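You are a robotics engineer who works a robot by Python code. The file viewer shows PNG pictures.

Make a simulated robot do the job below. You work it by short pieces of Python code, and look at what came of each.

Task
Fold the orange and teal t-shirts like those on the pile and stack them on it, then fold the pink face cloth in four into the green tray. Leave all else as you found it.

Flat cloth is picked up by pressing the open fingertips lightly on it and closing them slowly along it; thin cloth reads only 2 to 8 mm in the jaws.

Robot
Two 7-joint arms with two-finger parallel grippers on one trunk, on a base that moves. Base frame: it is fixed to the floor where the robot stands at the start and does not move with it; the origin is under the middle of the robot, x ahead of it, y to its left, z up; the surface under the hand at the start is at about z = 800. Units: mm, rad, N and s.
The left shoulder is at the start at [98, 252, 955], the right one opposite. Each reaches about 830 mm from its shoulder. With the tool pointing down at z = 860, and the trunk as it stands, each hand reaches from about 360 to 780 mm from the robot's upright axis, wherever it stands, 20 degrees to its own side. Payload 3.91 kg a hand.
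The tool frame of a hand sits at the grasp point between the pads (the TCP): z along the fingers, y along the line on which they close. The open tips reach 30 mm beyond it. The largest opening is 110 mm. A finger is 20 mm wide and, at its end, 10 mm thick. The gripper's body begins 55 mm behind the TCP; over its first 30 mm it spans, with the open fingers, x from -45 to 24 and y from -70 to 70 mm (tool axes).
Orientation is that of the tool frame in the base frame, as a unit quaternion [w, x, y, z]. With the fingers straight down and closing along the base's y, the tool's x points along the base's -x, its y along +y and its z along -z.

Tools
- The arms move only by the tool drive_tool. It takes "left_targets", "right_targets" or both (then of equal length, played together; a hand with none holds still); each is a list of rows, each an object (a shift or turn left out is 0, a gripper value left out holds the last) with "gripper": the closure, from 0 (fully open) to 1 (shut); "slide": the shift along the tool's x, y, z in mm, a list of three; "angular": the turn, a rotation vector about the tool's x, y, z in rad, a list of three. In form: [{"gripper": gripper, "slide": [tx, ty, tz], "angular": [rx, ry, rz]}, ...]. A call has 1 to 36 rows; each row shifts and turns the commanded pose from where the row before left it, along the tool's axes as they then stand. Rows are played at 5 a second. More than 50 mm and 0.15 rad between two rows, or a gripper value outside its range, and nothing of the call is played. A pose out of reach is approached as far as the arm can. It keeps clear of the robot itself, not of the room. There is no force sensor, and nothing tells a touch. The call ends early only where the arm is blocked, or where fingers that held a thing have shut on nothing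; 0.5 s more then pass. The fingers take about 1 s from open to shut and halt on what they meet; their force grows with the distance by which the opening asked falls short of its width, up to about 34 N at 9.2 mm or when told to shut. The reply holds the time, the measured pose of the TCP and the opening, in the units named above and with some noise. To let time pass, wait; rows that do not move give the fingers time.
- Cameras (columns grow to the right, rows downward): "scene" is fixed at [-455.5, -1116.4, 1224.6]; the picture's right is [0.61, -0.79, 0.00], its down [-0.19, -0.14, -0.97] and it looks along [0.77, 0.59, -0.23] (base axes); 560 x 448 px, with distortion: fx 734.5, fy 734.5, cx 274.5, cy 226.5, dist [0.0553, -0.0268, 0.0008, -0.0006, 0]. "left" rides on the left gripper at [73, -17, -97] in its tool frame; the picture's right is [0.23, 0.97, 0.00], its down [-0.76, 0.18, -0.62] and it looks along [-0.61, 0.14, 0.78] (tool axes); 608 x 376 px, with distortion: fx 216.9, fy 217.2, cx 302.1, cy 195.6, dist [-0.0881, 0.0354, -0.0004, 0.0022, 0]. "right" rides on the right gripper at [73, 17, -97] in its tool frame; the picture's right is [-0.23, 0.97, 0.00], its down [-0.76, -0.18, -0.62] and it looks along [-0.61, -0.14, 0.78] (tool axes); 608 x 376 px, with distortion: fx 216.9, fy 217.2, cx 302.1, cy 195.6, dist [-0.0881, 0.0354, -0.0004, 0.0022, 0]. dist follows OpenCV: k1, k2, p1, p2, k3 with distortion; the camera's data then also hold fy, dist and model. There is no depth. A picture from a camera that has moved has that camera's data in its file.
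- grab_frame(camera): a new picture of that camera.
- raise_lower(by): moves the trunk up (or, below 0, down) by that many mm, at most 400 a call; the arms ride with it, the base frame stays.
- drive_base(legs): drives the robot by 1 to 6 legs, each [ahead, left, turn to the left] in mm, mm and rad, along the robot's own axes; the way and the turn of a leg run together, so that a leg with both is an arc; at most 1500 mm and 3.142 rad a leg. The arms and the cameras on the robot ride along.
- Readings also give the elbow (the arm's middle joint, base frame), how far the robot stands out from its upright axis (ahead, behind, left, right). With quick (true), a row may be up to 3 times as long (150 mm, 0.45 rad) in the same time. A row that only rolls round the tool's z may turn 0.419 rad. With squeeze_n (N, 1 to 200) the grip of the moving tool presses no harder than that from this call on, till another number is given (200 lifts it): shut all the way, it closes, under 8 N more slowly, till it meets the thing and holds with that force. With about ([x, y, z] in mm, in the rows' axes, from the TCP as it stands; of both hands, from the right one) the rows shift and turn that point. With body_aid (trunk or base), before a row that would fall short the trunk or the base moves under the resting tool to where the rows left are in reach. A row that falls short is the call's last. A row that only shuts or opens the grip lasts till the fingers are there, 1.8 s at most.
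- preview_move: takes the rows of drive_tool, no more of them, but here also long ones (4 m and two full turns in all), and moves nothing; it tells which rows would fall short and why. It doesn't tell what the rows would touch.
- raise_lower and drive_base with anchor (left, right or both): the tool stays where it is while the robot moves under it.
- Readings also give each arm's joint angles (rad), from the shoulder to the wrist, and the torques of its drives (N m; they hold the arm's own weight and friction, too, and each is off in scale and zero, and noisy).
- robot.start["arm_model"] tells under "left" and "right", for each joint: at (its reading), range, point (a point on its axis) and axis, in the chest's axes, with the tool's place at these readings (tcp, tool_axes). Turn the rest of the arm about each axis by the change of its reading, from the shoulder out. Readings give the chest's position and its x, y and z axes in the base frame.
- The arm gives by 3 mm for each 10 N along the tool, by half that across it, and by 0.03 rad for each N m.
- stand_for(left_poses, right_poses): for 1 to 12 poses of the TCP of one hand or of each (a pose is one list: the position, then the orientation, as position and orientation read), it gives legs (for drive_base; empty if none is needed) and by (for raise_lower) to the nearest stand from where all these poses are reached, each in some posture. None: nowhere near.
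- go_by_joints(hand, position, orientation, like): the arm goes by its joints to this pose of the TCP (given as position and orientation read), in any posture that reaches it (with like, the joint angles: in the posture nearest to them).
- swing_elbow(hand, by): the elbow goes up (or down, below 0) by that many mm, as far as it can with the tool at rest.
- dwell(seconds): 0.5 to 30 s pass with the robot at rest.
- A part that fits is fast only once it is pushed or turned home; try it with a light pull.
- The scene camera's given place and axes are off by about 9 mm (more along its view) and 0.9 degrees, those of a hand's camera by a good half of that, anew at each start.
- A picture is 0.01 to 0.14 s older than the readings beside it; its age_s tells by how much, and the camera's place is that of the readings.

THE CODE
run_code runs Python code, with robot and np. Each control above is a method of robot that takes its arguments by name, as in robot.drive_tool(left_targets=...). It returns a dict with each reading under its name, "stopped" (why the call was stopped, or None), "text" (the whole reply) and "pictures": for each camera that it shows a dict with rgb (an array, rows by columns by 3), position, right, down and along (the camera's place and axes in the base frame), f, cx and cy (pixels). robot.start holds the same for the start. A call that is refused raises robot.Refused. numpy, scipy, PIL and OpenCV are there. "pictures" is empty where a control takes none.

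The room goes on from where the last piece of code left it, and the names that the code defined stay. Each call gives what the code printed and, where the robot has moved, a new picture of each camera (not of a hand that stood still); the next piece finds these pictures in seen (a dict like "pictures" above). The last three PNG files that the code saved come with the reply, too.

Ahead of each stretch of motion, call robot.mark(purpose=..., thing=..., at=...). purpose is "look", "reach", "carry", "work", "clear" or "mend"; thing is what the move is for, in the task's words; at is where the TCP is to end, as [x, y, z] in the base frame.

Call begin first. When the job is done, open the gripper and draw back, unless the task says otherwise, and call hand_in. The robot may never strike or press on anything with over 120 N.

Request:
begin()

```text
The code runs in /workdir/runs/start0.
clock: 0.0
left_position: [429.5, 8.6, 1063.8]
left_orientation: [0.003, 0.004, 1.0, -0.002]
left_gripper_width: 110.2
left_joint angles: [2.812, 0.204, -1.356, 1.508, -1.002, 1.892, -1.688]
left_joint torques: [16.26, 2.17, 6.11, -4.69, -0.05, 0.09, 0.03]
left_elbow: [373.0, 291.1, 1139.9]
right_position: [389.2, -337.5, 1026.0]
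right_orientation: [0.002, 0.001, 1.0, 0.004]
right_gripper_width: 110.2
right_joint angles: [0.607, 2.213, 0.557, 1.984, 2.351, -1.662, 0.665]
right_joint torques: [7.18, 10.52, 5.13, -4.38, 0.1, -0.09, 0.16]
right_elbow: [136.0, -509.2, 1164.0]
trunk travel left (down, up): [-213.0, 301.0]
robot x, y, heading: [-1.8, 3.4, -0.006]
stands out: [480.0, 320.0, 360.0, 590.0]
chest position: [82.1, -0.1, 967.0]
chest axes: [[0.7858, 0.0, -0.6185], [0.0, 1.0, 0.0], [0.6185, 0.0, 0.7858]]
at 0 s; pictures: scene, right, left
```

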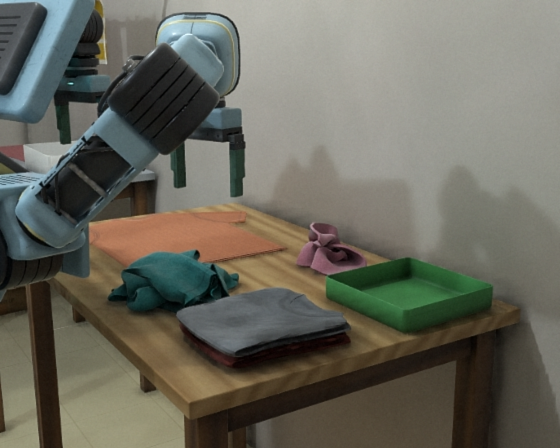

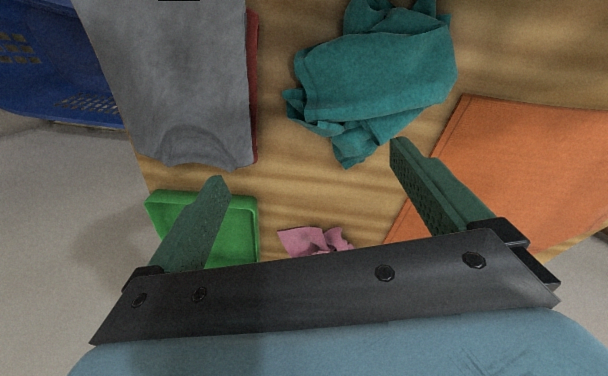

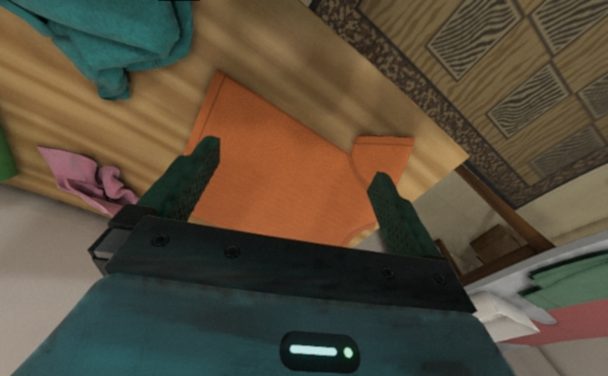

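```python
import cv2, json
from PIL import Image
st=robot.start
print(st.keys())
for k,p in st['pictures'].items():
    print(k,{kk:(vv if kk!='rgb' else vv.shape) for kk,vv in p.items()})
print(st['arm_model'])
print([m for m in dir(robot) if not m.startswith('_')])
for k,p in st['pictures'].items():
    im=cv2.resize(p['rgb'],None,fx=2.5,fy=2.5,interpolation=cv2.INTER_CUBIC)
    Image.fromarray(im).save(f's_{k}.png')
```

```text
dict_keys(['stopped', 'text', 'clock', 'left_position', 'left_orientation', 'left_gripper_width', 'left_joint angles', 'left_joint torques', 'left_elbow', 'right_position', 'right_orientation', 'right_gripper_width', 'right_joint angles', 'right_joint torques', 'right_elbow', 'trunk travel left (down, up)', 'robot x, y, heading', 'stands out', 'chest position', 'chest axes', 'pictures', 'arm_model'])
scene {'position': array([ -455.5, -1116.4,  1224.6]), 'right': array([ 0.609 , -0.7932,  0.    ]), 'down': array([-0.1854, -0.1424, -0.9723]), 'along': array([ 0.7712,  0.5921, -0.2338]), 'f': 734.5, 'cx': 274.5, 'cy': 226.5, 'fy': 734.5, 'dist': array([ 0.0553, -0.0268,  0.0008, -0.0006,  0.    ]), 'model': 'radial', 'age_s': 0.044, 'rgb': (448, 560, 3)}
right {'position': array([ 315.7, -321.8, 1121.6]), 'right': array([0.2283, 0.9736, 0.0082]), 'down': array([ 0.7594, -0.1832,  0.6244]), 'along': array([ 0.6094, -0.1363, -0.7811]), 'f': 216.9, 'cx': 302.1, 'cy': 195.6, 'fy': 217.2, 'dist': array([-0.0881,  0.0354, -0.0004,  0.0022,  0.    ]), 'model': 'radial', 'age_s': 0.036, 'rgb': (376, 608, 3)}
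left {'position': array([ 355.4,   -7.4, 1160. ]), 'right': array([-0.2203,  0.9754, -0.0055]), 'down': array([0.76  , 0.1752, 0.6258]), 'along': array([ 0.6114,  0.1337, -0.78  ]), 'f': 216.9, 'cx': 302.1, 'cy': 195.6, 'fy': 217.2, 'dist': array([-0.0881,  0.0354, -0.0004,  0.0022,  0.    ]), 'model': 'radial', 'age_s': 0.029, 'rgb': (376, 608, 3)}
{'left': {'at': [2.81242, 0.2042, -1.35595, 1.50831, -1.00269, 1.89211, -1.68704], 'range': [[-1.15192, 2.96706], [-0.40143, 2.56563], [-2.56563, 2.56563], [0.03491, 2.51327], [-2.86234, 2.86234], [-2.00713, 2.00713], [-3.00197, 3.00197]], 'point': [[20.0, 182.0, 0.0], [20.0, 252.0, 0.0], [51.6, 272.3, 92.5], [121.2, 290.8, 316.1], [119.4, 206.1, 374.2], [94.8, 9.2, 439.7], [129.0, 9.1, 396.7]], 'axis': [[0.0, -1.0, 0.0], [-0.9463, 0.0, 0.3232], [-0.3165, -0.2028, -0.9266], [0.9385, -0.2088, -0.2749], [0.1178, 0.9422, -0.3138], [0.7785, 0.1086, 0.6182], [-0.6221, 0.0033, 0.7829]], 'slides': [False, False, False, False, False, False, False], 'tcp': [213.0, 8.6, 291.0], 'tool_axes': [[-0.7829, 0.0075, -0.6221], [0.0079, 1.0, 0.0021], [0.6221, -0.0033, -0.7829]]}, 'right': {'at': [0.60685, 2.21238, 0.55641, 1.98514, 2.35078, -1.66208, 0.6641], 'range': [[-1.15192, 2.96706], [-0.40143, 2.56563], [-2.56563, 2.56563], [0.03491, 2.51327], [-2.86234, 2.86234], [-2.00713, 2.00713], [-3.00197, 3.00197]], 'point': [[20.0, -182.0, 0.0], [20.0, -252.0, 0.0], [-14.1, -332.0, 49.1], [-79.9, -509.1, 188.6], [-29.2, -467.2, 267.5], [86.7, -339.3, 385.2], [120.9, -338.8, 342.1]], 'axis': [[0.0, -1.0, 0.0], [-0.8215, 0.0, -0.5703], [-0.3413, -0.8011, 0.4916], [-0.8218, 0.5082, 0.2576], [0.555, 0.6119, 0.5635], [0.4864, -0.7882, 0.3769], [0.6214, 0.0088, -0.7835]], 'slides': [False, False, False, False, False, False, False], 'tcp': [204.8, -337.7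, 236.4], 'tool_axes': [[-0.7835, 0.0014, -0.6214], [-0.0044, 1.0, 0.0078], [0.6214, 0.0088, -0.7835]]}}
['Refused', 'start']
at 0 s; pictures: s_scene.png, s_right.png, s_left.png
```

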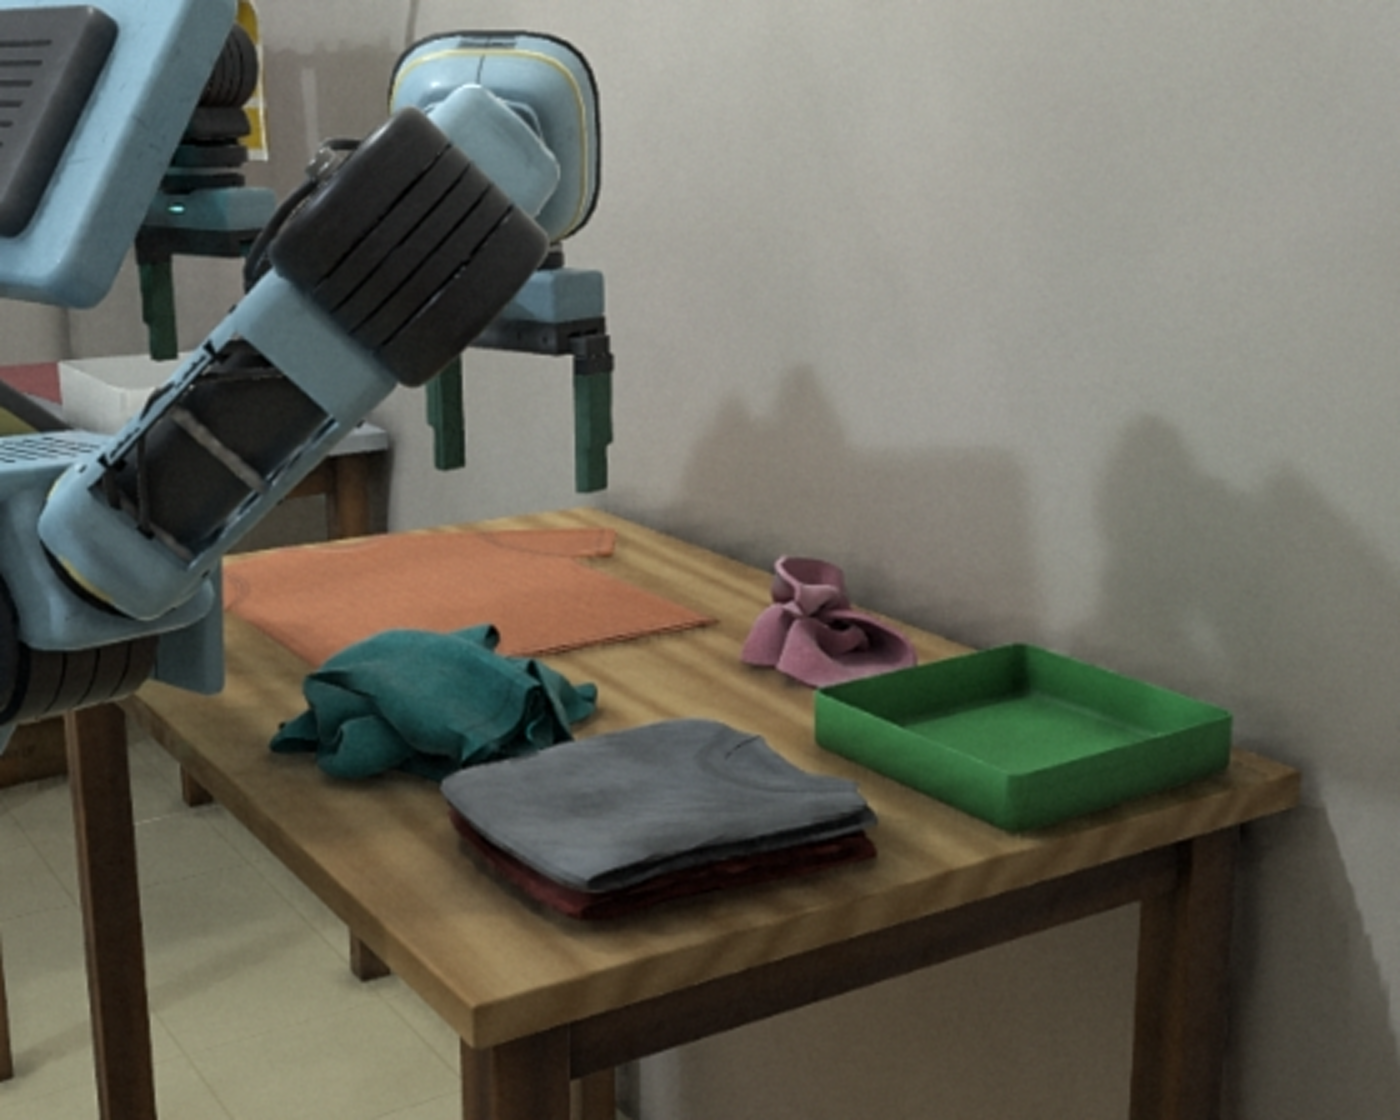

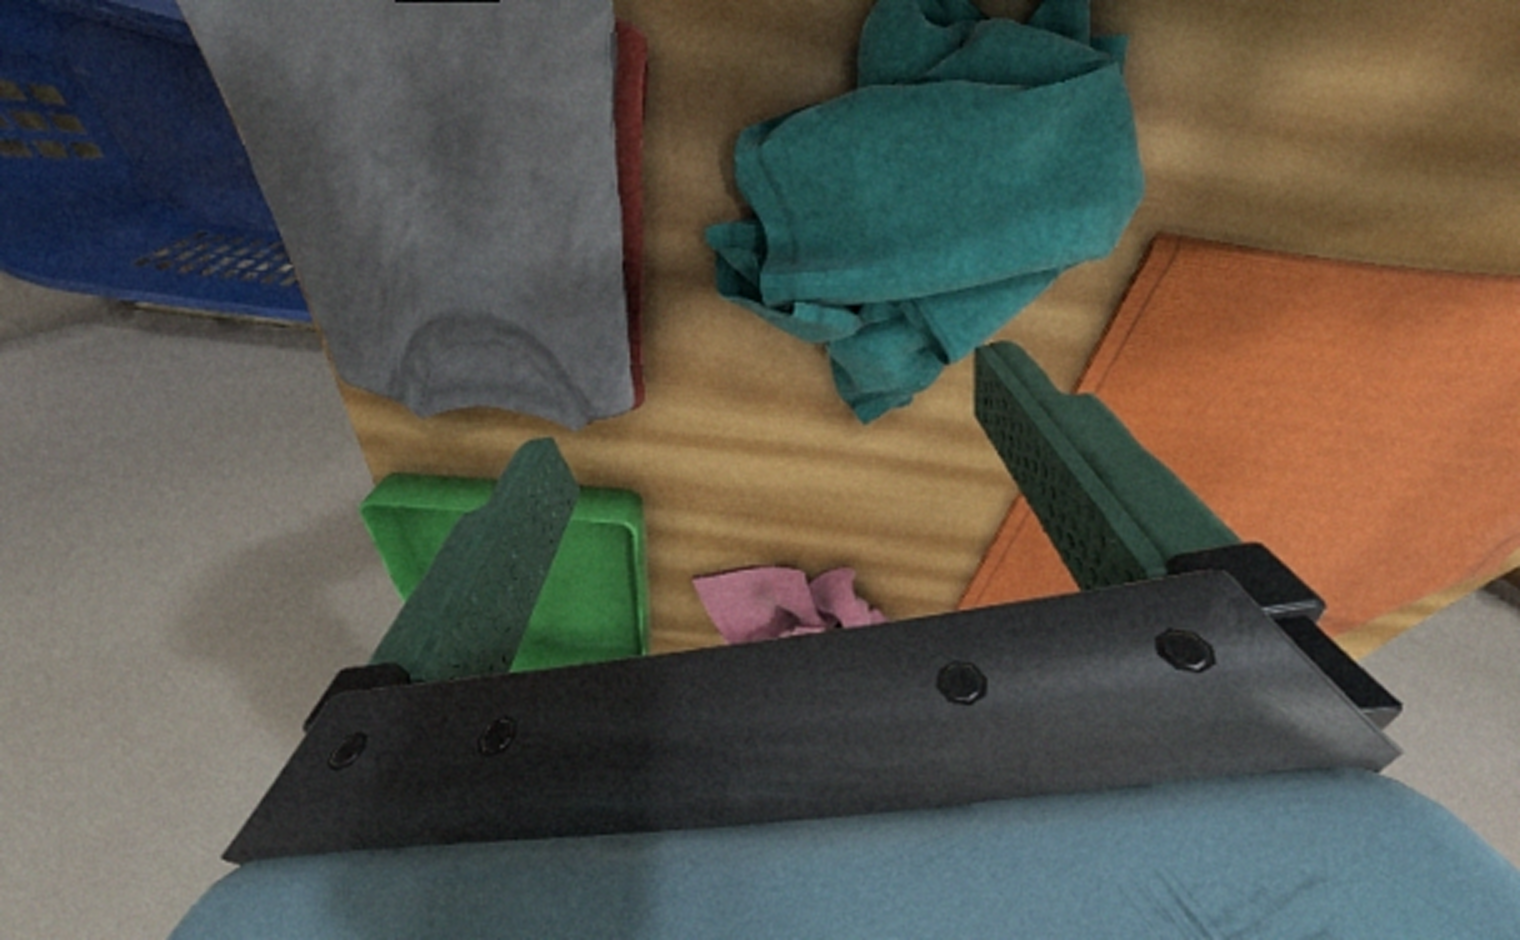

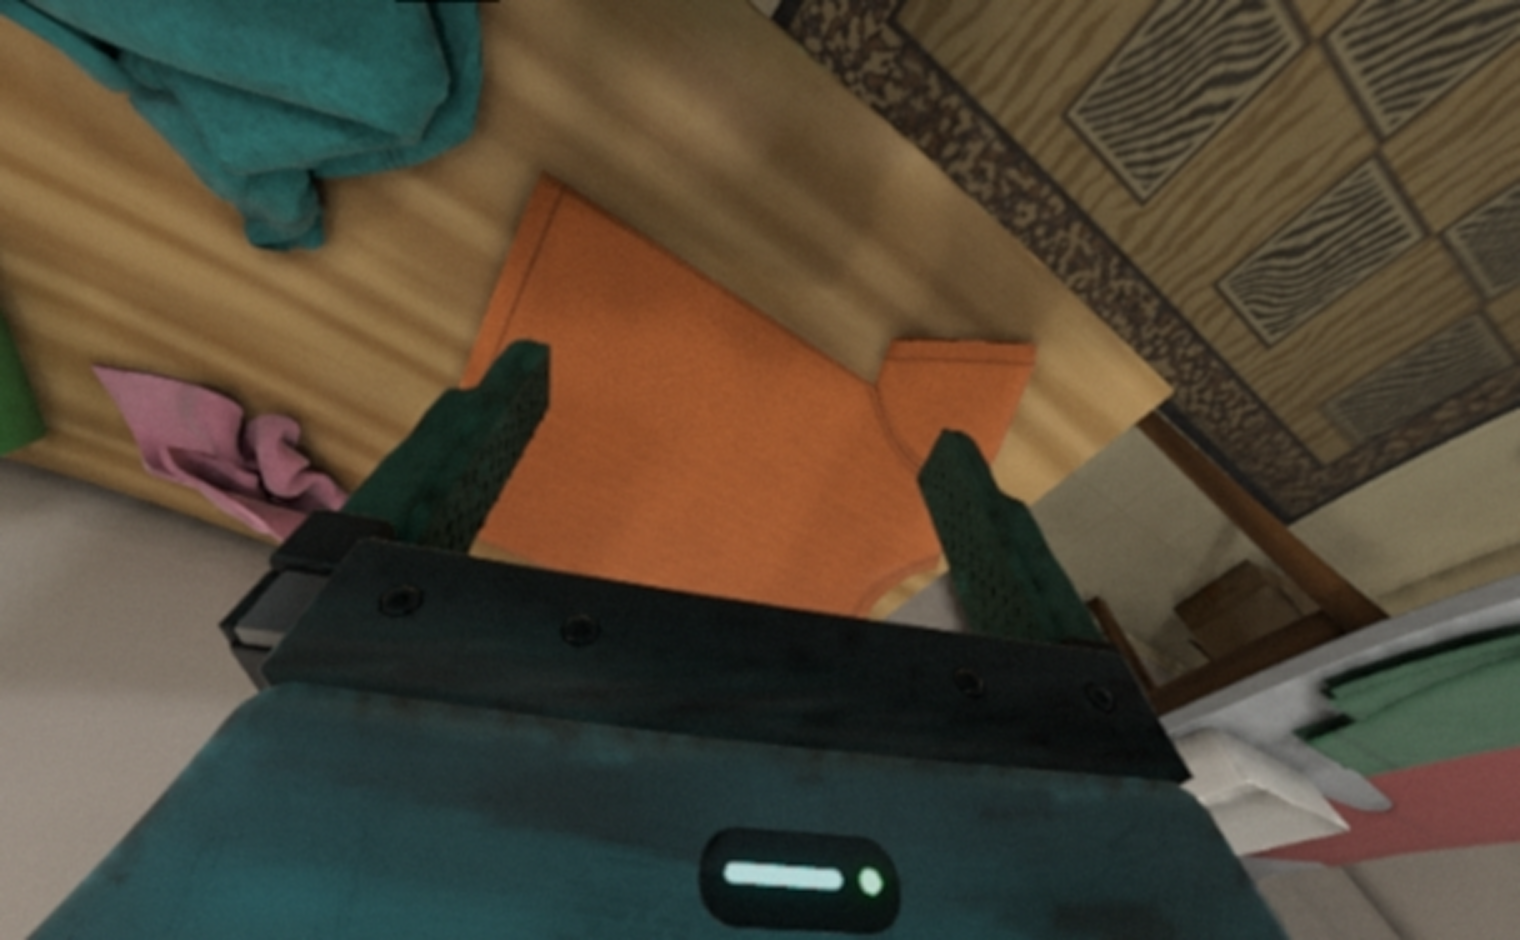

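```python
from scipy.spatial.transform import Rotation as Rot, Slerp
def KD(p):
    return np.array([[p['f'],0,p['cx']],[0,p.get('fy',p['f']),p['cy']],[0,0,1.]]), np.array(p['dist'],float)
def Rc(p):
    return np.array([p['right'],p['down'],p['along']],float)
def proj(p,X):
    X=np.asarray(X,float); sh=X.shape[:-1]
    c=(X.reshape(-1,3)-p['position'])@Rc(p).T
    z=c[:,2]; x=c[:,0]/z; y=c[:,1]/z
    k1,k2,p1,p2,k3=p['dist']; r2=x*x+y*y
    d=1+k1*r2+k2*r2**2+k3*r2**3
    xd=x*d+2*p1*x*y+p2*(r2+2*x*x); yd=y*d+p1*(r2+2*y*y)+2*p2*x*y
    uv=np.stack([p['f']*xd+p['cx'],p.get('fy',p['f'])*yd+p['cy']],-1)
    uv[(z<=1)|(r2>4.5)]=-1e4
    return uv.reshape(sh+(2,))
def ray(p,uv):
    K,D=KD(p)
    n=cv2.undistortPointsIter(np.array(uv,float).reshape(-1,1,2),K,D,None,None,(cv2.TERM_CRITERIA_COUNT|cv2.TERM_CRITERIA_EPS,100,1e-10)).reshape(-1,2)
    d=np.c_[n,np.ones(len(n))]@Rc(p)
    d/=np.linalg.norm(d,axis=1,keepdims=True)
    return d[0] if np.ndim(uv)==1 else d
def onz(p,uv,z=800):
    d=ray(p,uv); o=np.array(p['position'])
    t=(z-o[2])/d[...,2]
    return o+d*np.asarray(t)[...,None]
def tri(obs):
    A=np.zeros((3,3));b=np.zeros(3)
    for p,uv in obs:
        d=ray(p,uv);M=np.eye(3)-np.outer(d,d);A+=M;b+=M@p['position']
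    X=np.linalg.solve(A,b)
    return X,[round(float(np.linalg.norm(np.cross(X-p['position'],ray(p,uv)))),1) for p,uv in obs]
def ortho(p,z=800,xr=(100,900),yr=(-700,600),s=1.0,grid=50,name=None):
    # up = +x, left = +y
    xs=np.arange(xr[1],xr[0],-1/s); ys=np.arange(yr[1],yr[0],-1/s)
    Y,X=np.meshgrid(ys,xs)
    uv=proj(p,np.stack([X,Y,np.full_like(X,z)],-1)).astype(np.float32)
    im=cv2.remap(p['rgb'],uv[...,0],uv[...,1],cv2.INTER_CUBIC,borderValue=(0,0,0))
    im=np.ascontiguousarray(im)
    if grid:
        ov=im.copy()
        for x in range(int(np.ceil(xr[0]/grid)*grid),int(xr[1])+1,grid):
            r=int(round((xr[1]-x)*s)); cv2.line(ov,(0,r),(im.shape[1],r),(255,255,255),1)
        for y in range(int(np.ceil(yr[0]/grid)*grid),int(yr[1])+1,grid):
            c=int(round((yr[1]-y)*s)); cv2.line(ov,(c,0),(c,im.shape[0]),(255,255,255),1)
        im=cv2.addWeighted(ov,0.25,im,0.75,0)
        for x in range(int(np.ceil(xr[0]/grid)*grid),int(xr[1])+1,grid):
            r=int(round((xr[1]-x)*s)); cv2.putText(im,str(x),(2,r-2),0,0.42,(255,255,0),1,cv2.LINE_AA)
        for y in range(int(np.ceil(yr[0]/grid)*grid),int(yr[1])+1,grid):
            c=int(round((yr[1]-y)*s)); cv2.putText(im,str(y),(c+2,12),0,0.42,(0,255,255),1,cv2.LINE_AA)
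    if name: Image.fromarray(im).save(name)
    return im
def big(p,name,f=2.5,box=None,gamma=1.0):
    im=p['rgb']
    if box: im=im[box[1]:box[3],box[0]:box[2]]
    im=cv2.resize(im,None,fx=f,fy=f,interpolation=cv2.INTER_CUBIC)
    if gamma!=1: im=(255*(im/255.)**gamma).astype(np.uint8)
    Image.fromarray(im).save(name)
P0=st['pictures']
for k in P0: ortho(P0[k],name=f'o_{k}.png')
```

```text
at 0 s; pictures: o_scene.png, o_right.png, o_left.png
```

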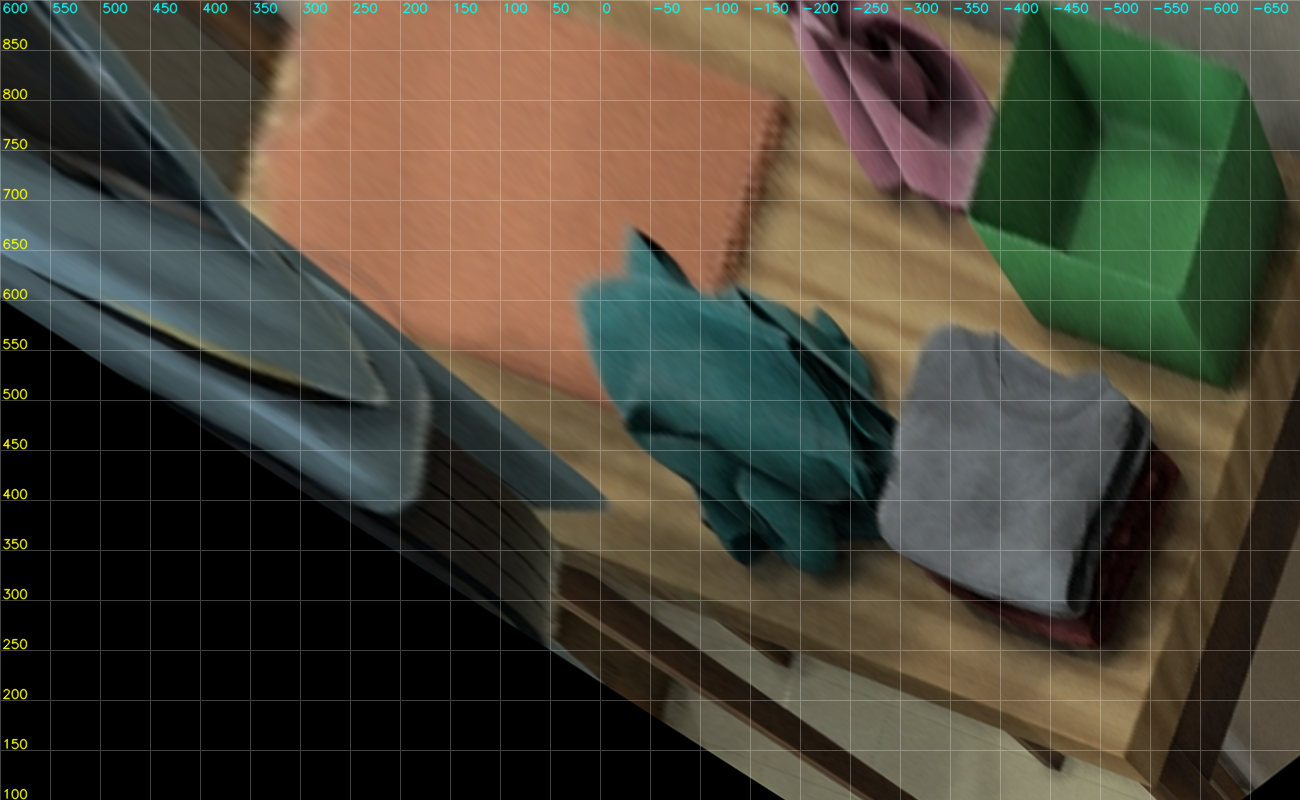

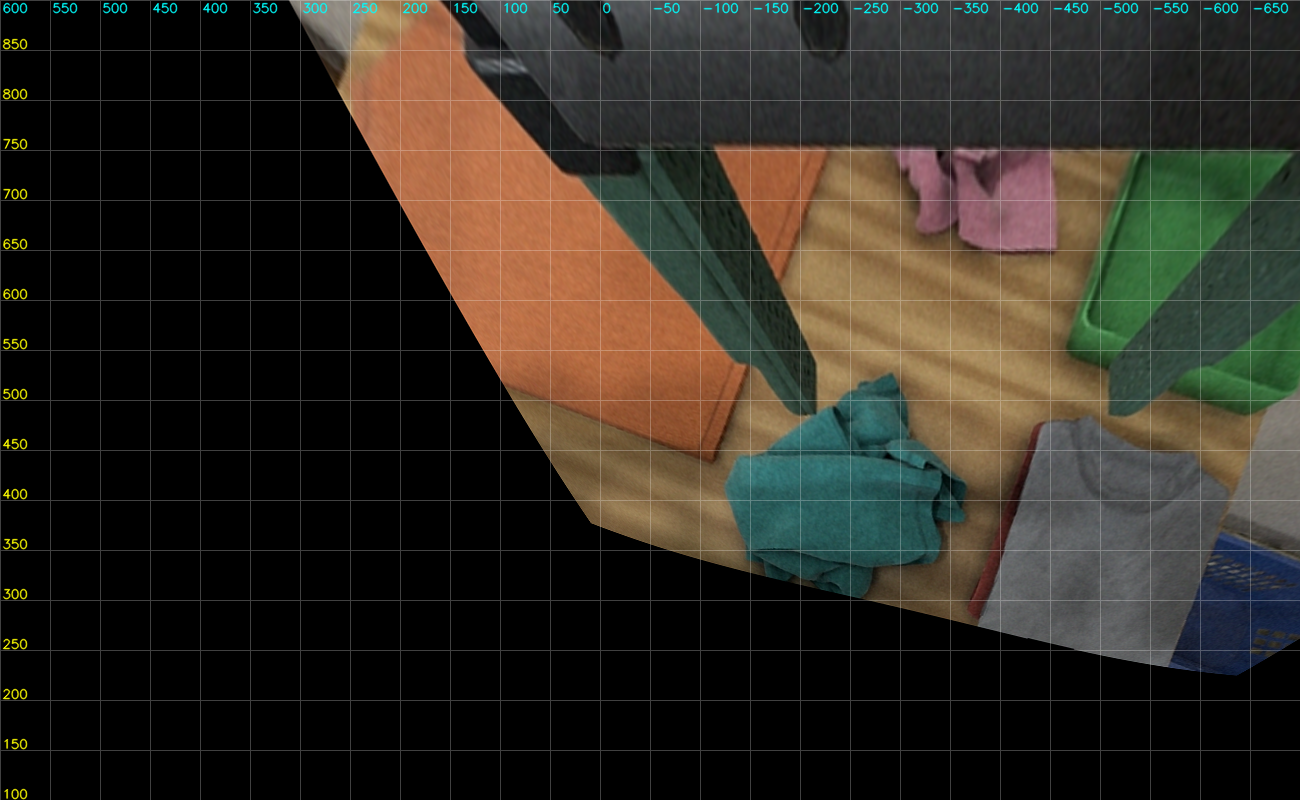

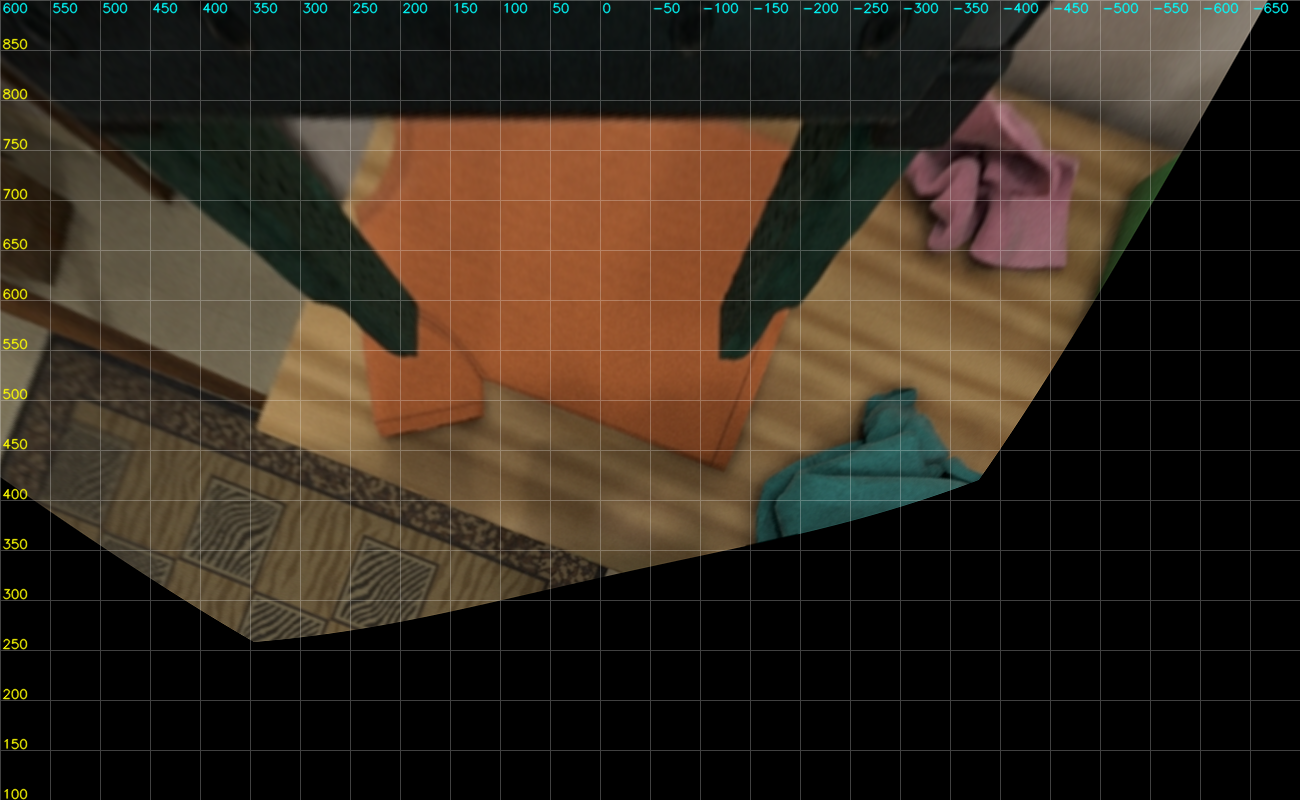

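```python
def u25(x,y,f=2.5): return ((x+0.5)/f-0.5,(y+0.5)/f-0.5)
print(tri([(P0['right'],u25(1157,236)),(P0['left'],u25(545,174))]))
print(tri([(P0['right'],u25(694,578)),(P0['left'],u25(93,366))]))
print(tri([(P0['right'],u25(865,423)),(P0['left'],u25(322,247))]))
fr=[robot.grab_frame(camera='scene') for i in range(6)]
print(fr[0].keys())
def avg(cam,n=6):
    fs=[robot.grab_frame(camera=cam)['pictures'][cam] for i in range(n)]
    p=dict(fs[-1]); p['rgb']=np.mean([f['rgb'].astype(float) for f in fs],0).round().astype(np.uint8)
    return p
S0=avg('scene',10)
big(S0,'a.png',f=7,box=(165,275,365,385),gamma=0.7)
big(S0,'b.png',f=6,box=(80,190,320,325),gamma=0.8)
R0=avg('right',8);L0=avg('left',8)
big(R0,'c.png',f=3.6,box=(60,0,480,260),gamma=0.8)
```

```text
(array([ 431.41967142, -119.16062233,  811.35323141]), [3.2, 3.2])
(array([ 623.41508056, -443.02348681,  820.0954279 ]), [4.1, 4.1])
(array([ 521.81418739, -286.93239967,  785.41850102]), [12.4, 12.4])
dict_keys(['stopped', 'text', 'taken', 'pictures'])
at 0 s; pictures: a.png, b.png, c.png
```

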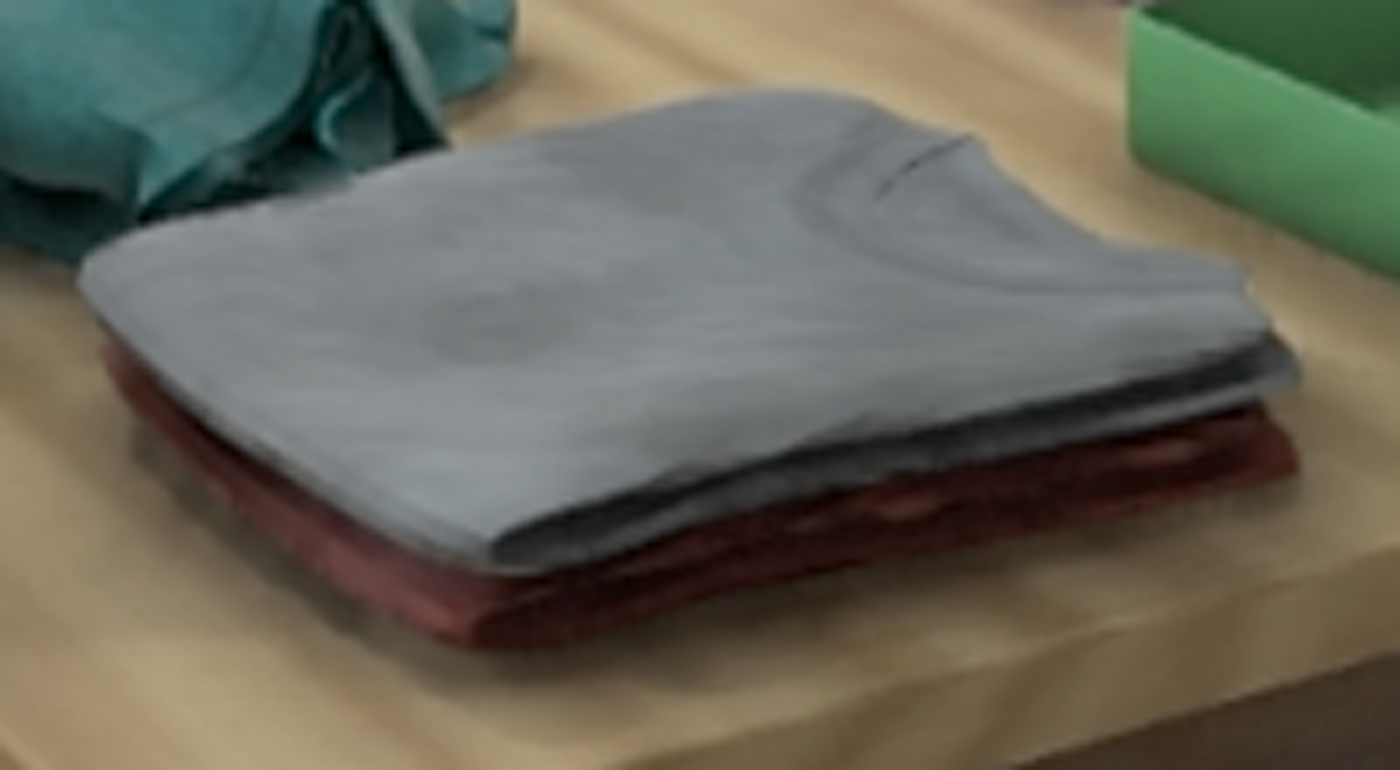

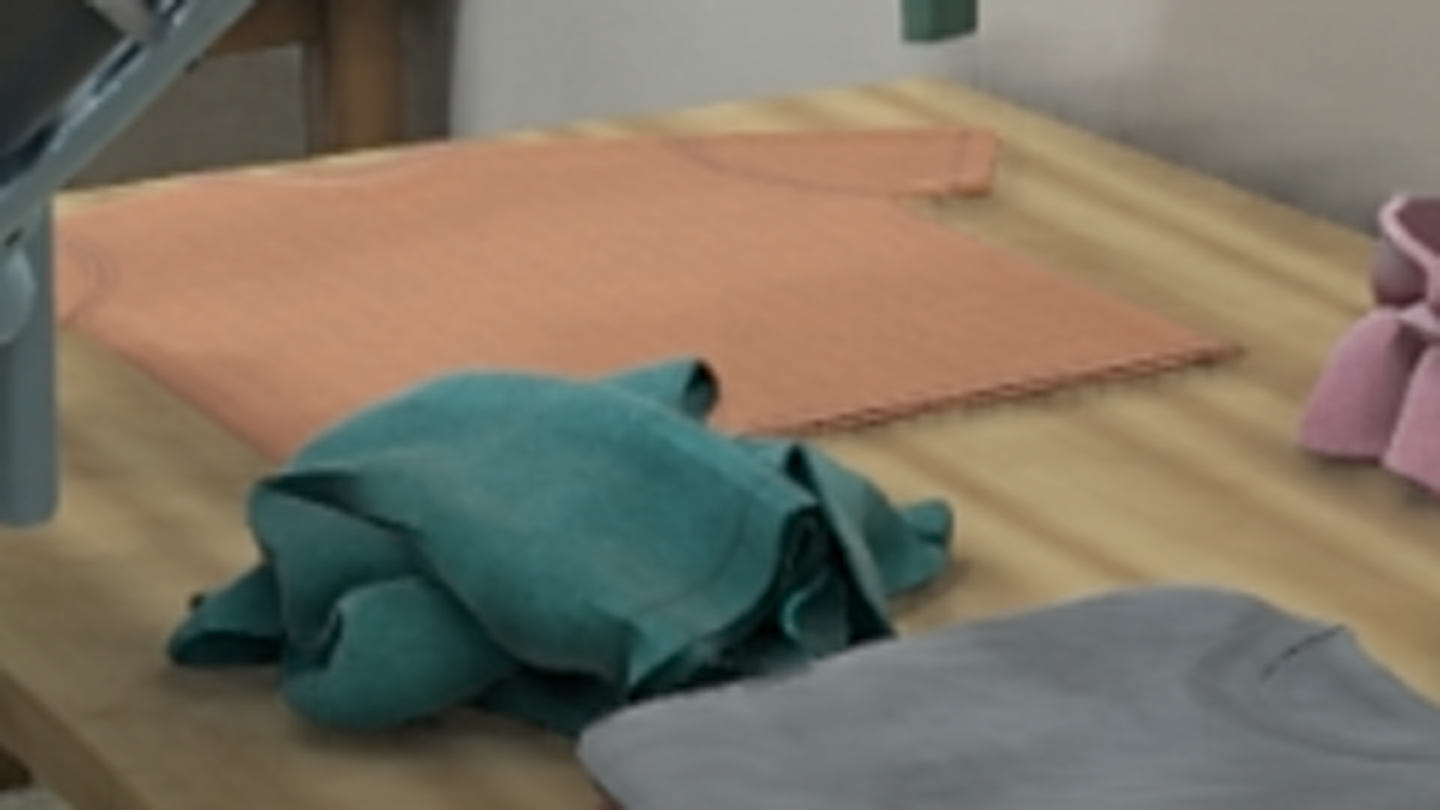

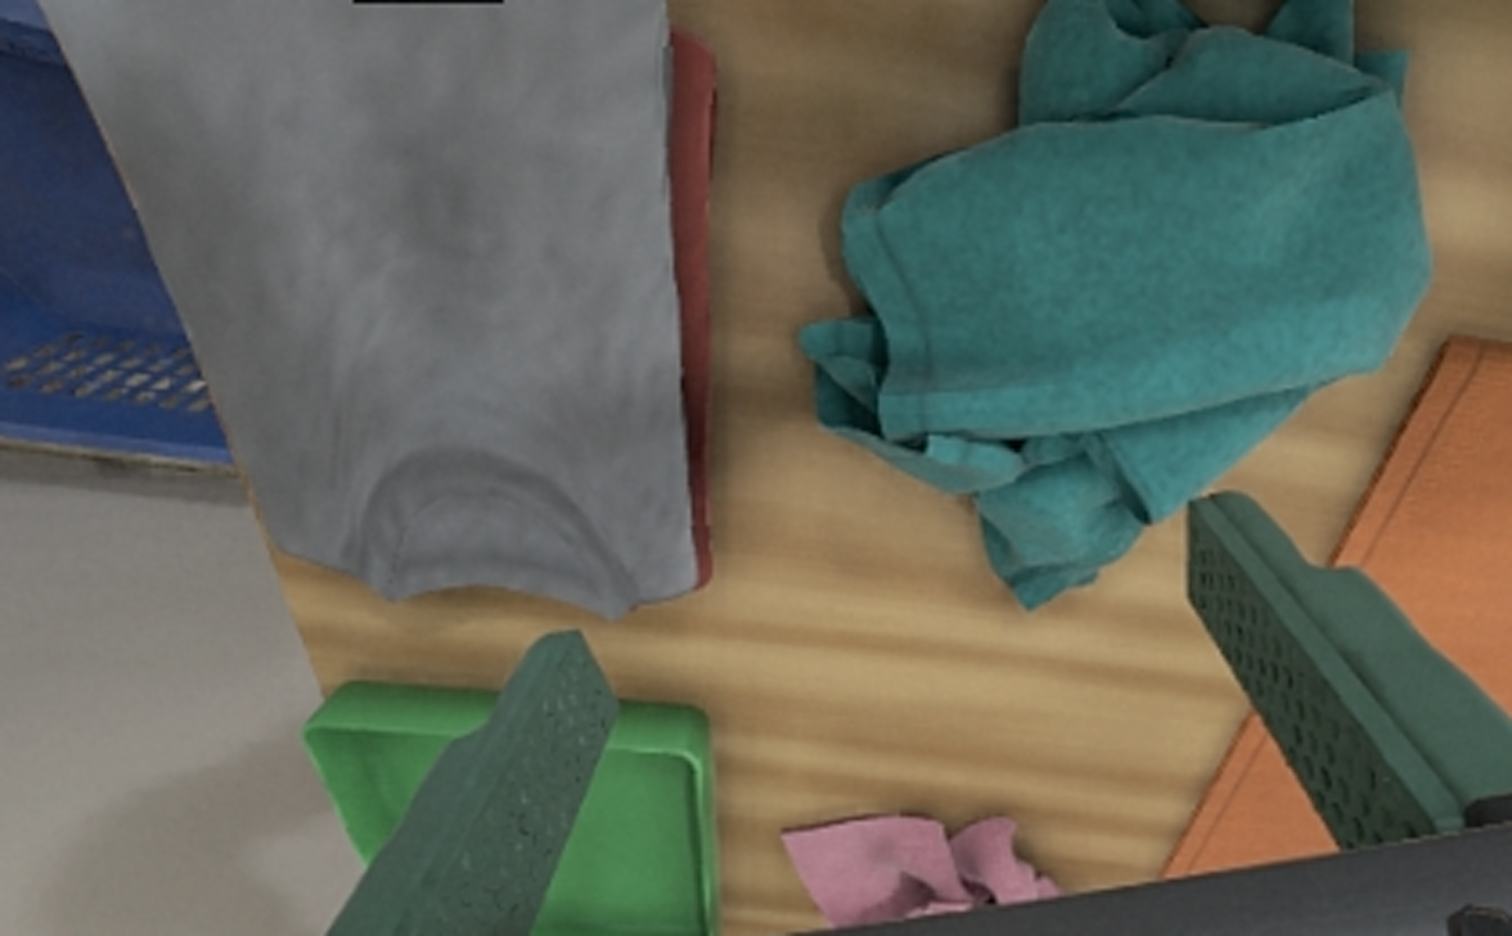

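```python
def gridbig(p,name,box,f=6,gamma=0.8,step=10,pts=None):
    im=p['rgb'][box[1]:box[3],box[0]:box[2]]
    im=cv2.resize(im,None,fx=f,fy=f,interpolation=cv2.INTER_CUBIC)
    im=np.ascontiguousarray((255*(im/255.)**gamma).astype(np.uint8))
    ov=im.copy()
    for x in range(int(np.ceil(box[0]/step)*step),box[2],step):
        c=int(round((x-box[0]+0.5)*f-0.5)); cv2.line(ov,(c,0),(c,im.shape[0]),(255,255,255),1)
    for y in range(int(np.ceil(box[1]/step)*step),box[3],step):
        r=int(round((y-box[1]+0.5)*f-0.5)); cv2.line(ov,(0,r),(im.shape[1],r),(255,255,255),1)
    im=cv2.addWeighted(ov,0.15,im,0.85,0)
    for x in range(int(np.ceil(box[0]/step)*step),box[2],step):
        c=int(round((x-box[0]+0.5)*f-0.5)); cv2.putText(im,str(x),(c+1,12),0,0.4,(0,255,255),1,cv2.LINE_AA)
    for y in range(int(np.ceil(box[1]/step)*step),box[3],step):
        r=int(round((y-box[1]+0.5)*f-0.5)); cv2.putText(im,str(y),(1,r-2),0,0.4,(255,255,0),1,cv2.LINE_AA)
    if pts is not None:
        for q in pts:
            cv2.circle(im,(int(round((q[0]-box[0]+0.5)*f-0.5)),int(round((q[1]-box[1]+0.5)*f-0.5))),3,(255,0,0),-1)
    Image.fromarray(im).save(name)
def q2R(q): return Rot.from_quat([q[1],q[2],q[3],q[0]]).as_matrix()
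def R2q(R):
    q=Rot.from_matrix(R).as_quat(); return [float(q[3]),float(q[0]),float(q[1]),float(q[2])]
def tips(r,h):
    R=q2R(r[h+'_orientation']);p=np.array(r[h+'_position']);w=r[h+'_gripper_width']/2
    return np.array([p+R@np.array([x,s*(w+d),30]) for s in(-1,1) for d in (0,10) for x in(-10,10)])
gridbig(S0,'a.png',(40,110,280,240),f=6,pts=proj(S0,np.r_[tips(st,'left'),tips(st,'right')]))
gridbig(L0,'b.png',(170,50,490,270),f=4.5,pts=proj(L0,tips(st,'left')))
gridbig(R0,'c.png',(130,70,490,270),f=4,pts=proj(R0,tips(st,'right')))
```

```text
at 0 s; pictures: a.png, b.png, c.png
```

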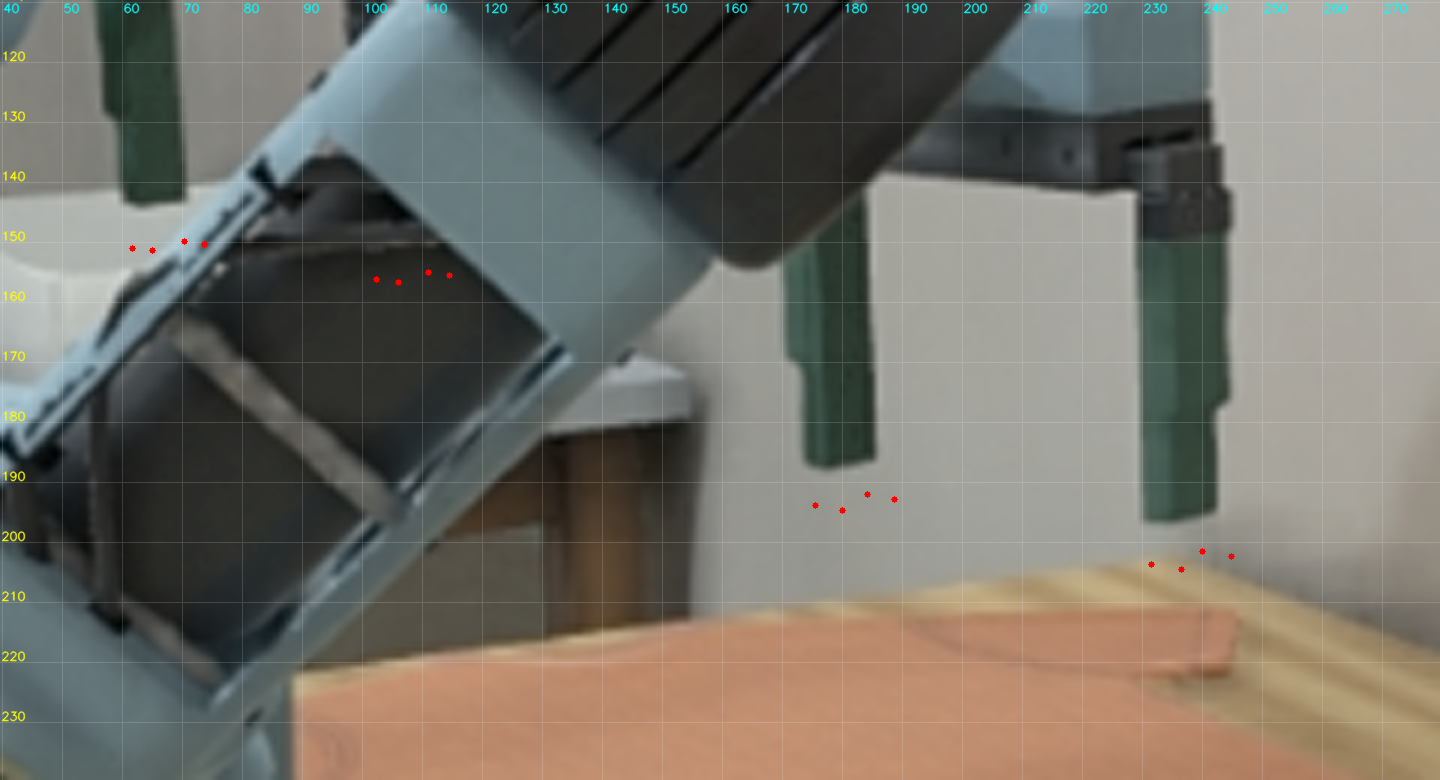

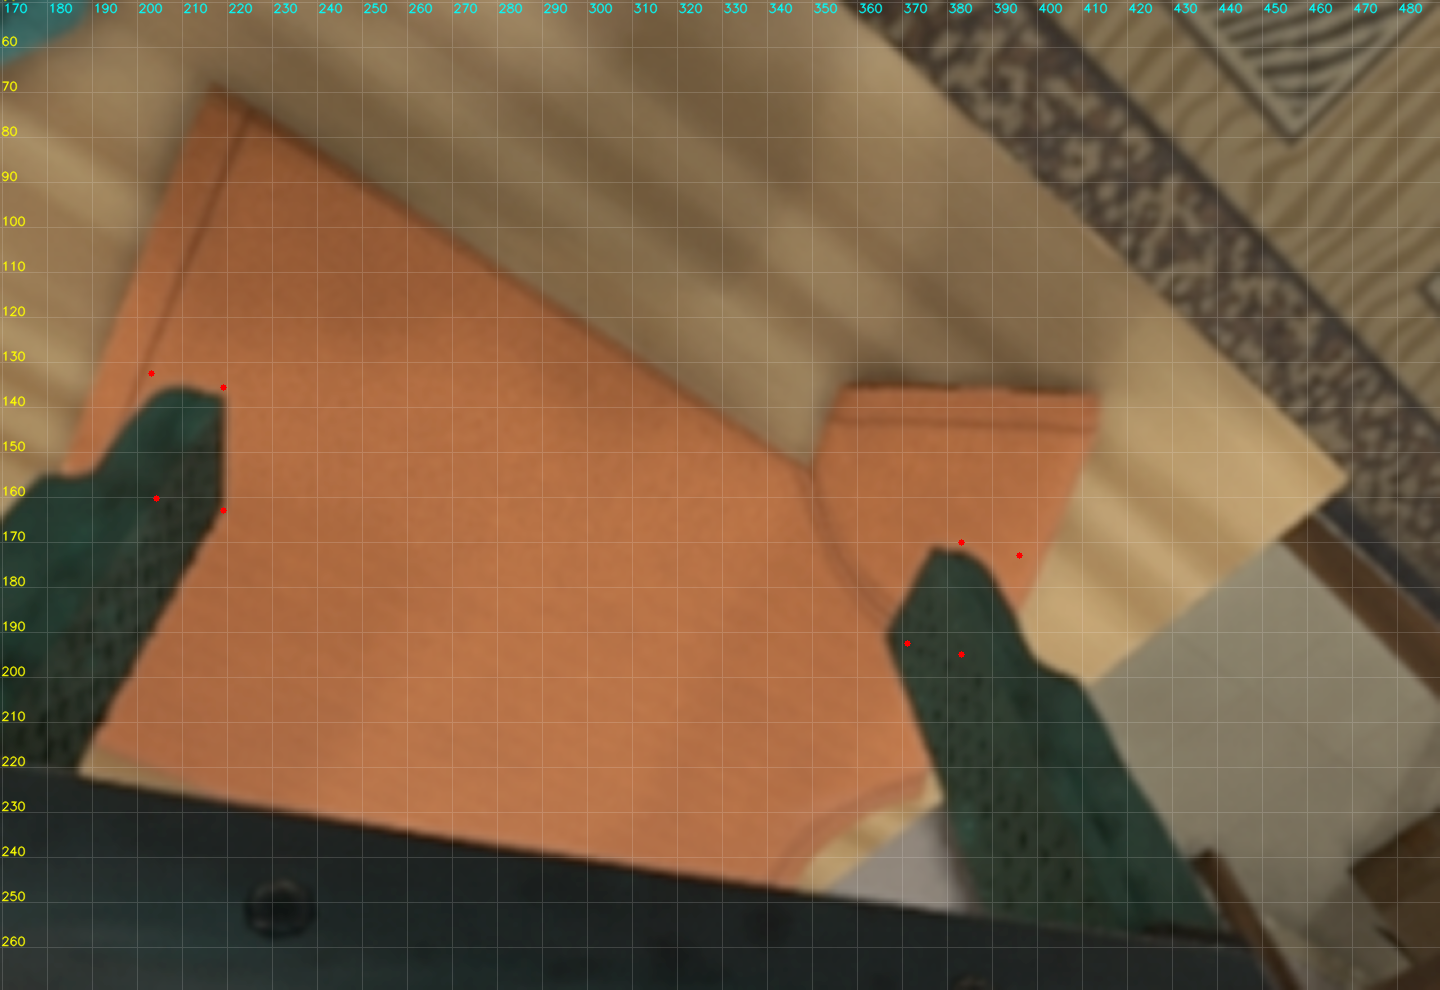

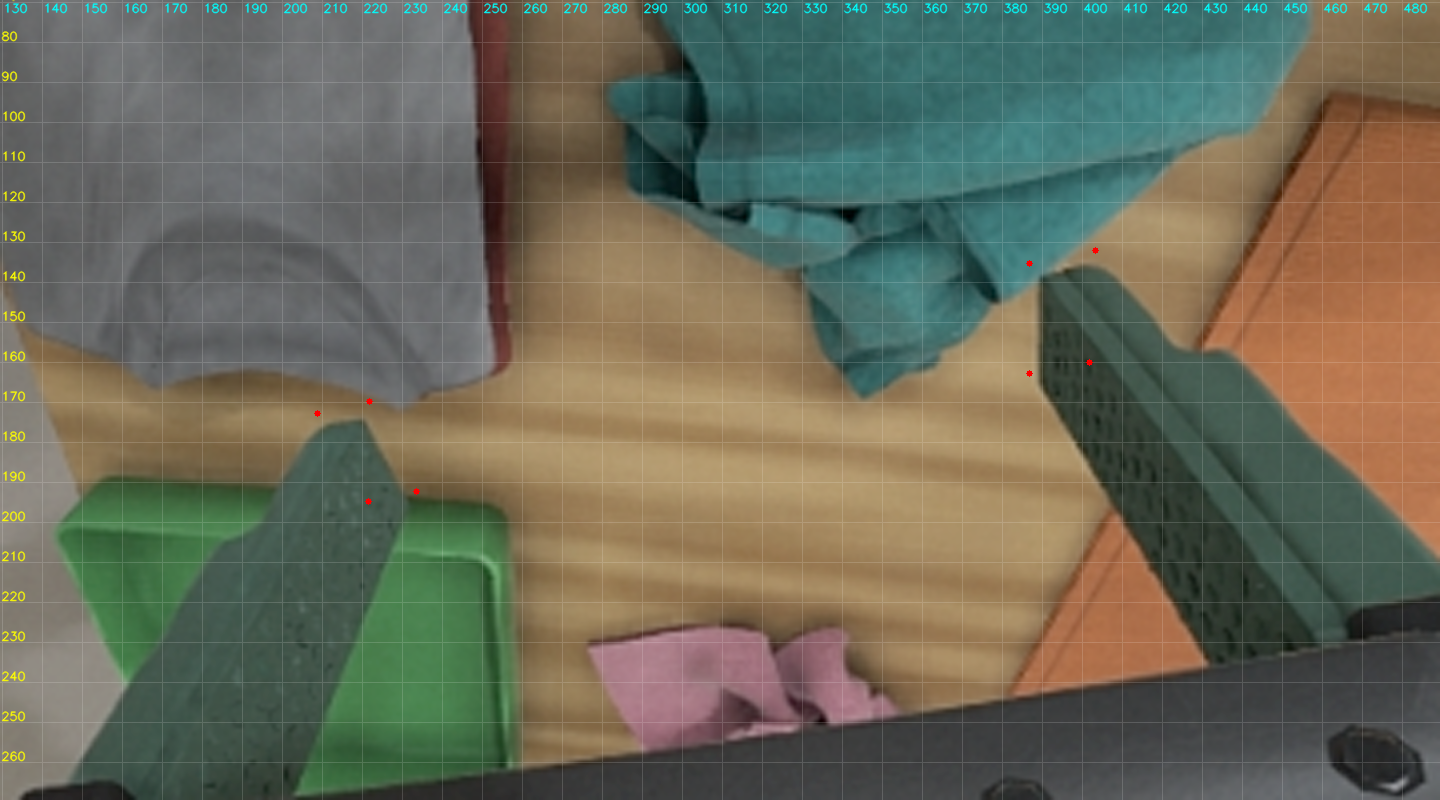

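```python
gridbig(S0,'a.png',(250,200,540,360),f=5)
gridbig(S0,'b.png',(30,240,300,448),f=5)
gridbig(L0,'c.png',(0,60,200,240),f=6)
```

```text
at 0 s; pictures: a.png, b.png, c.png
```

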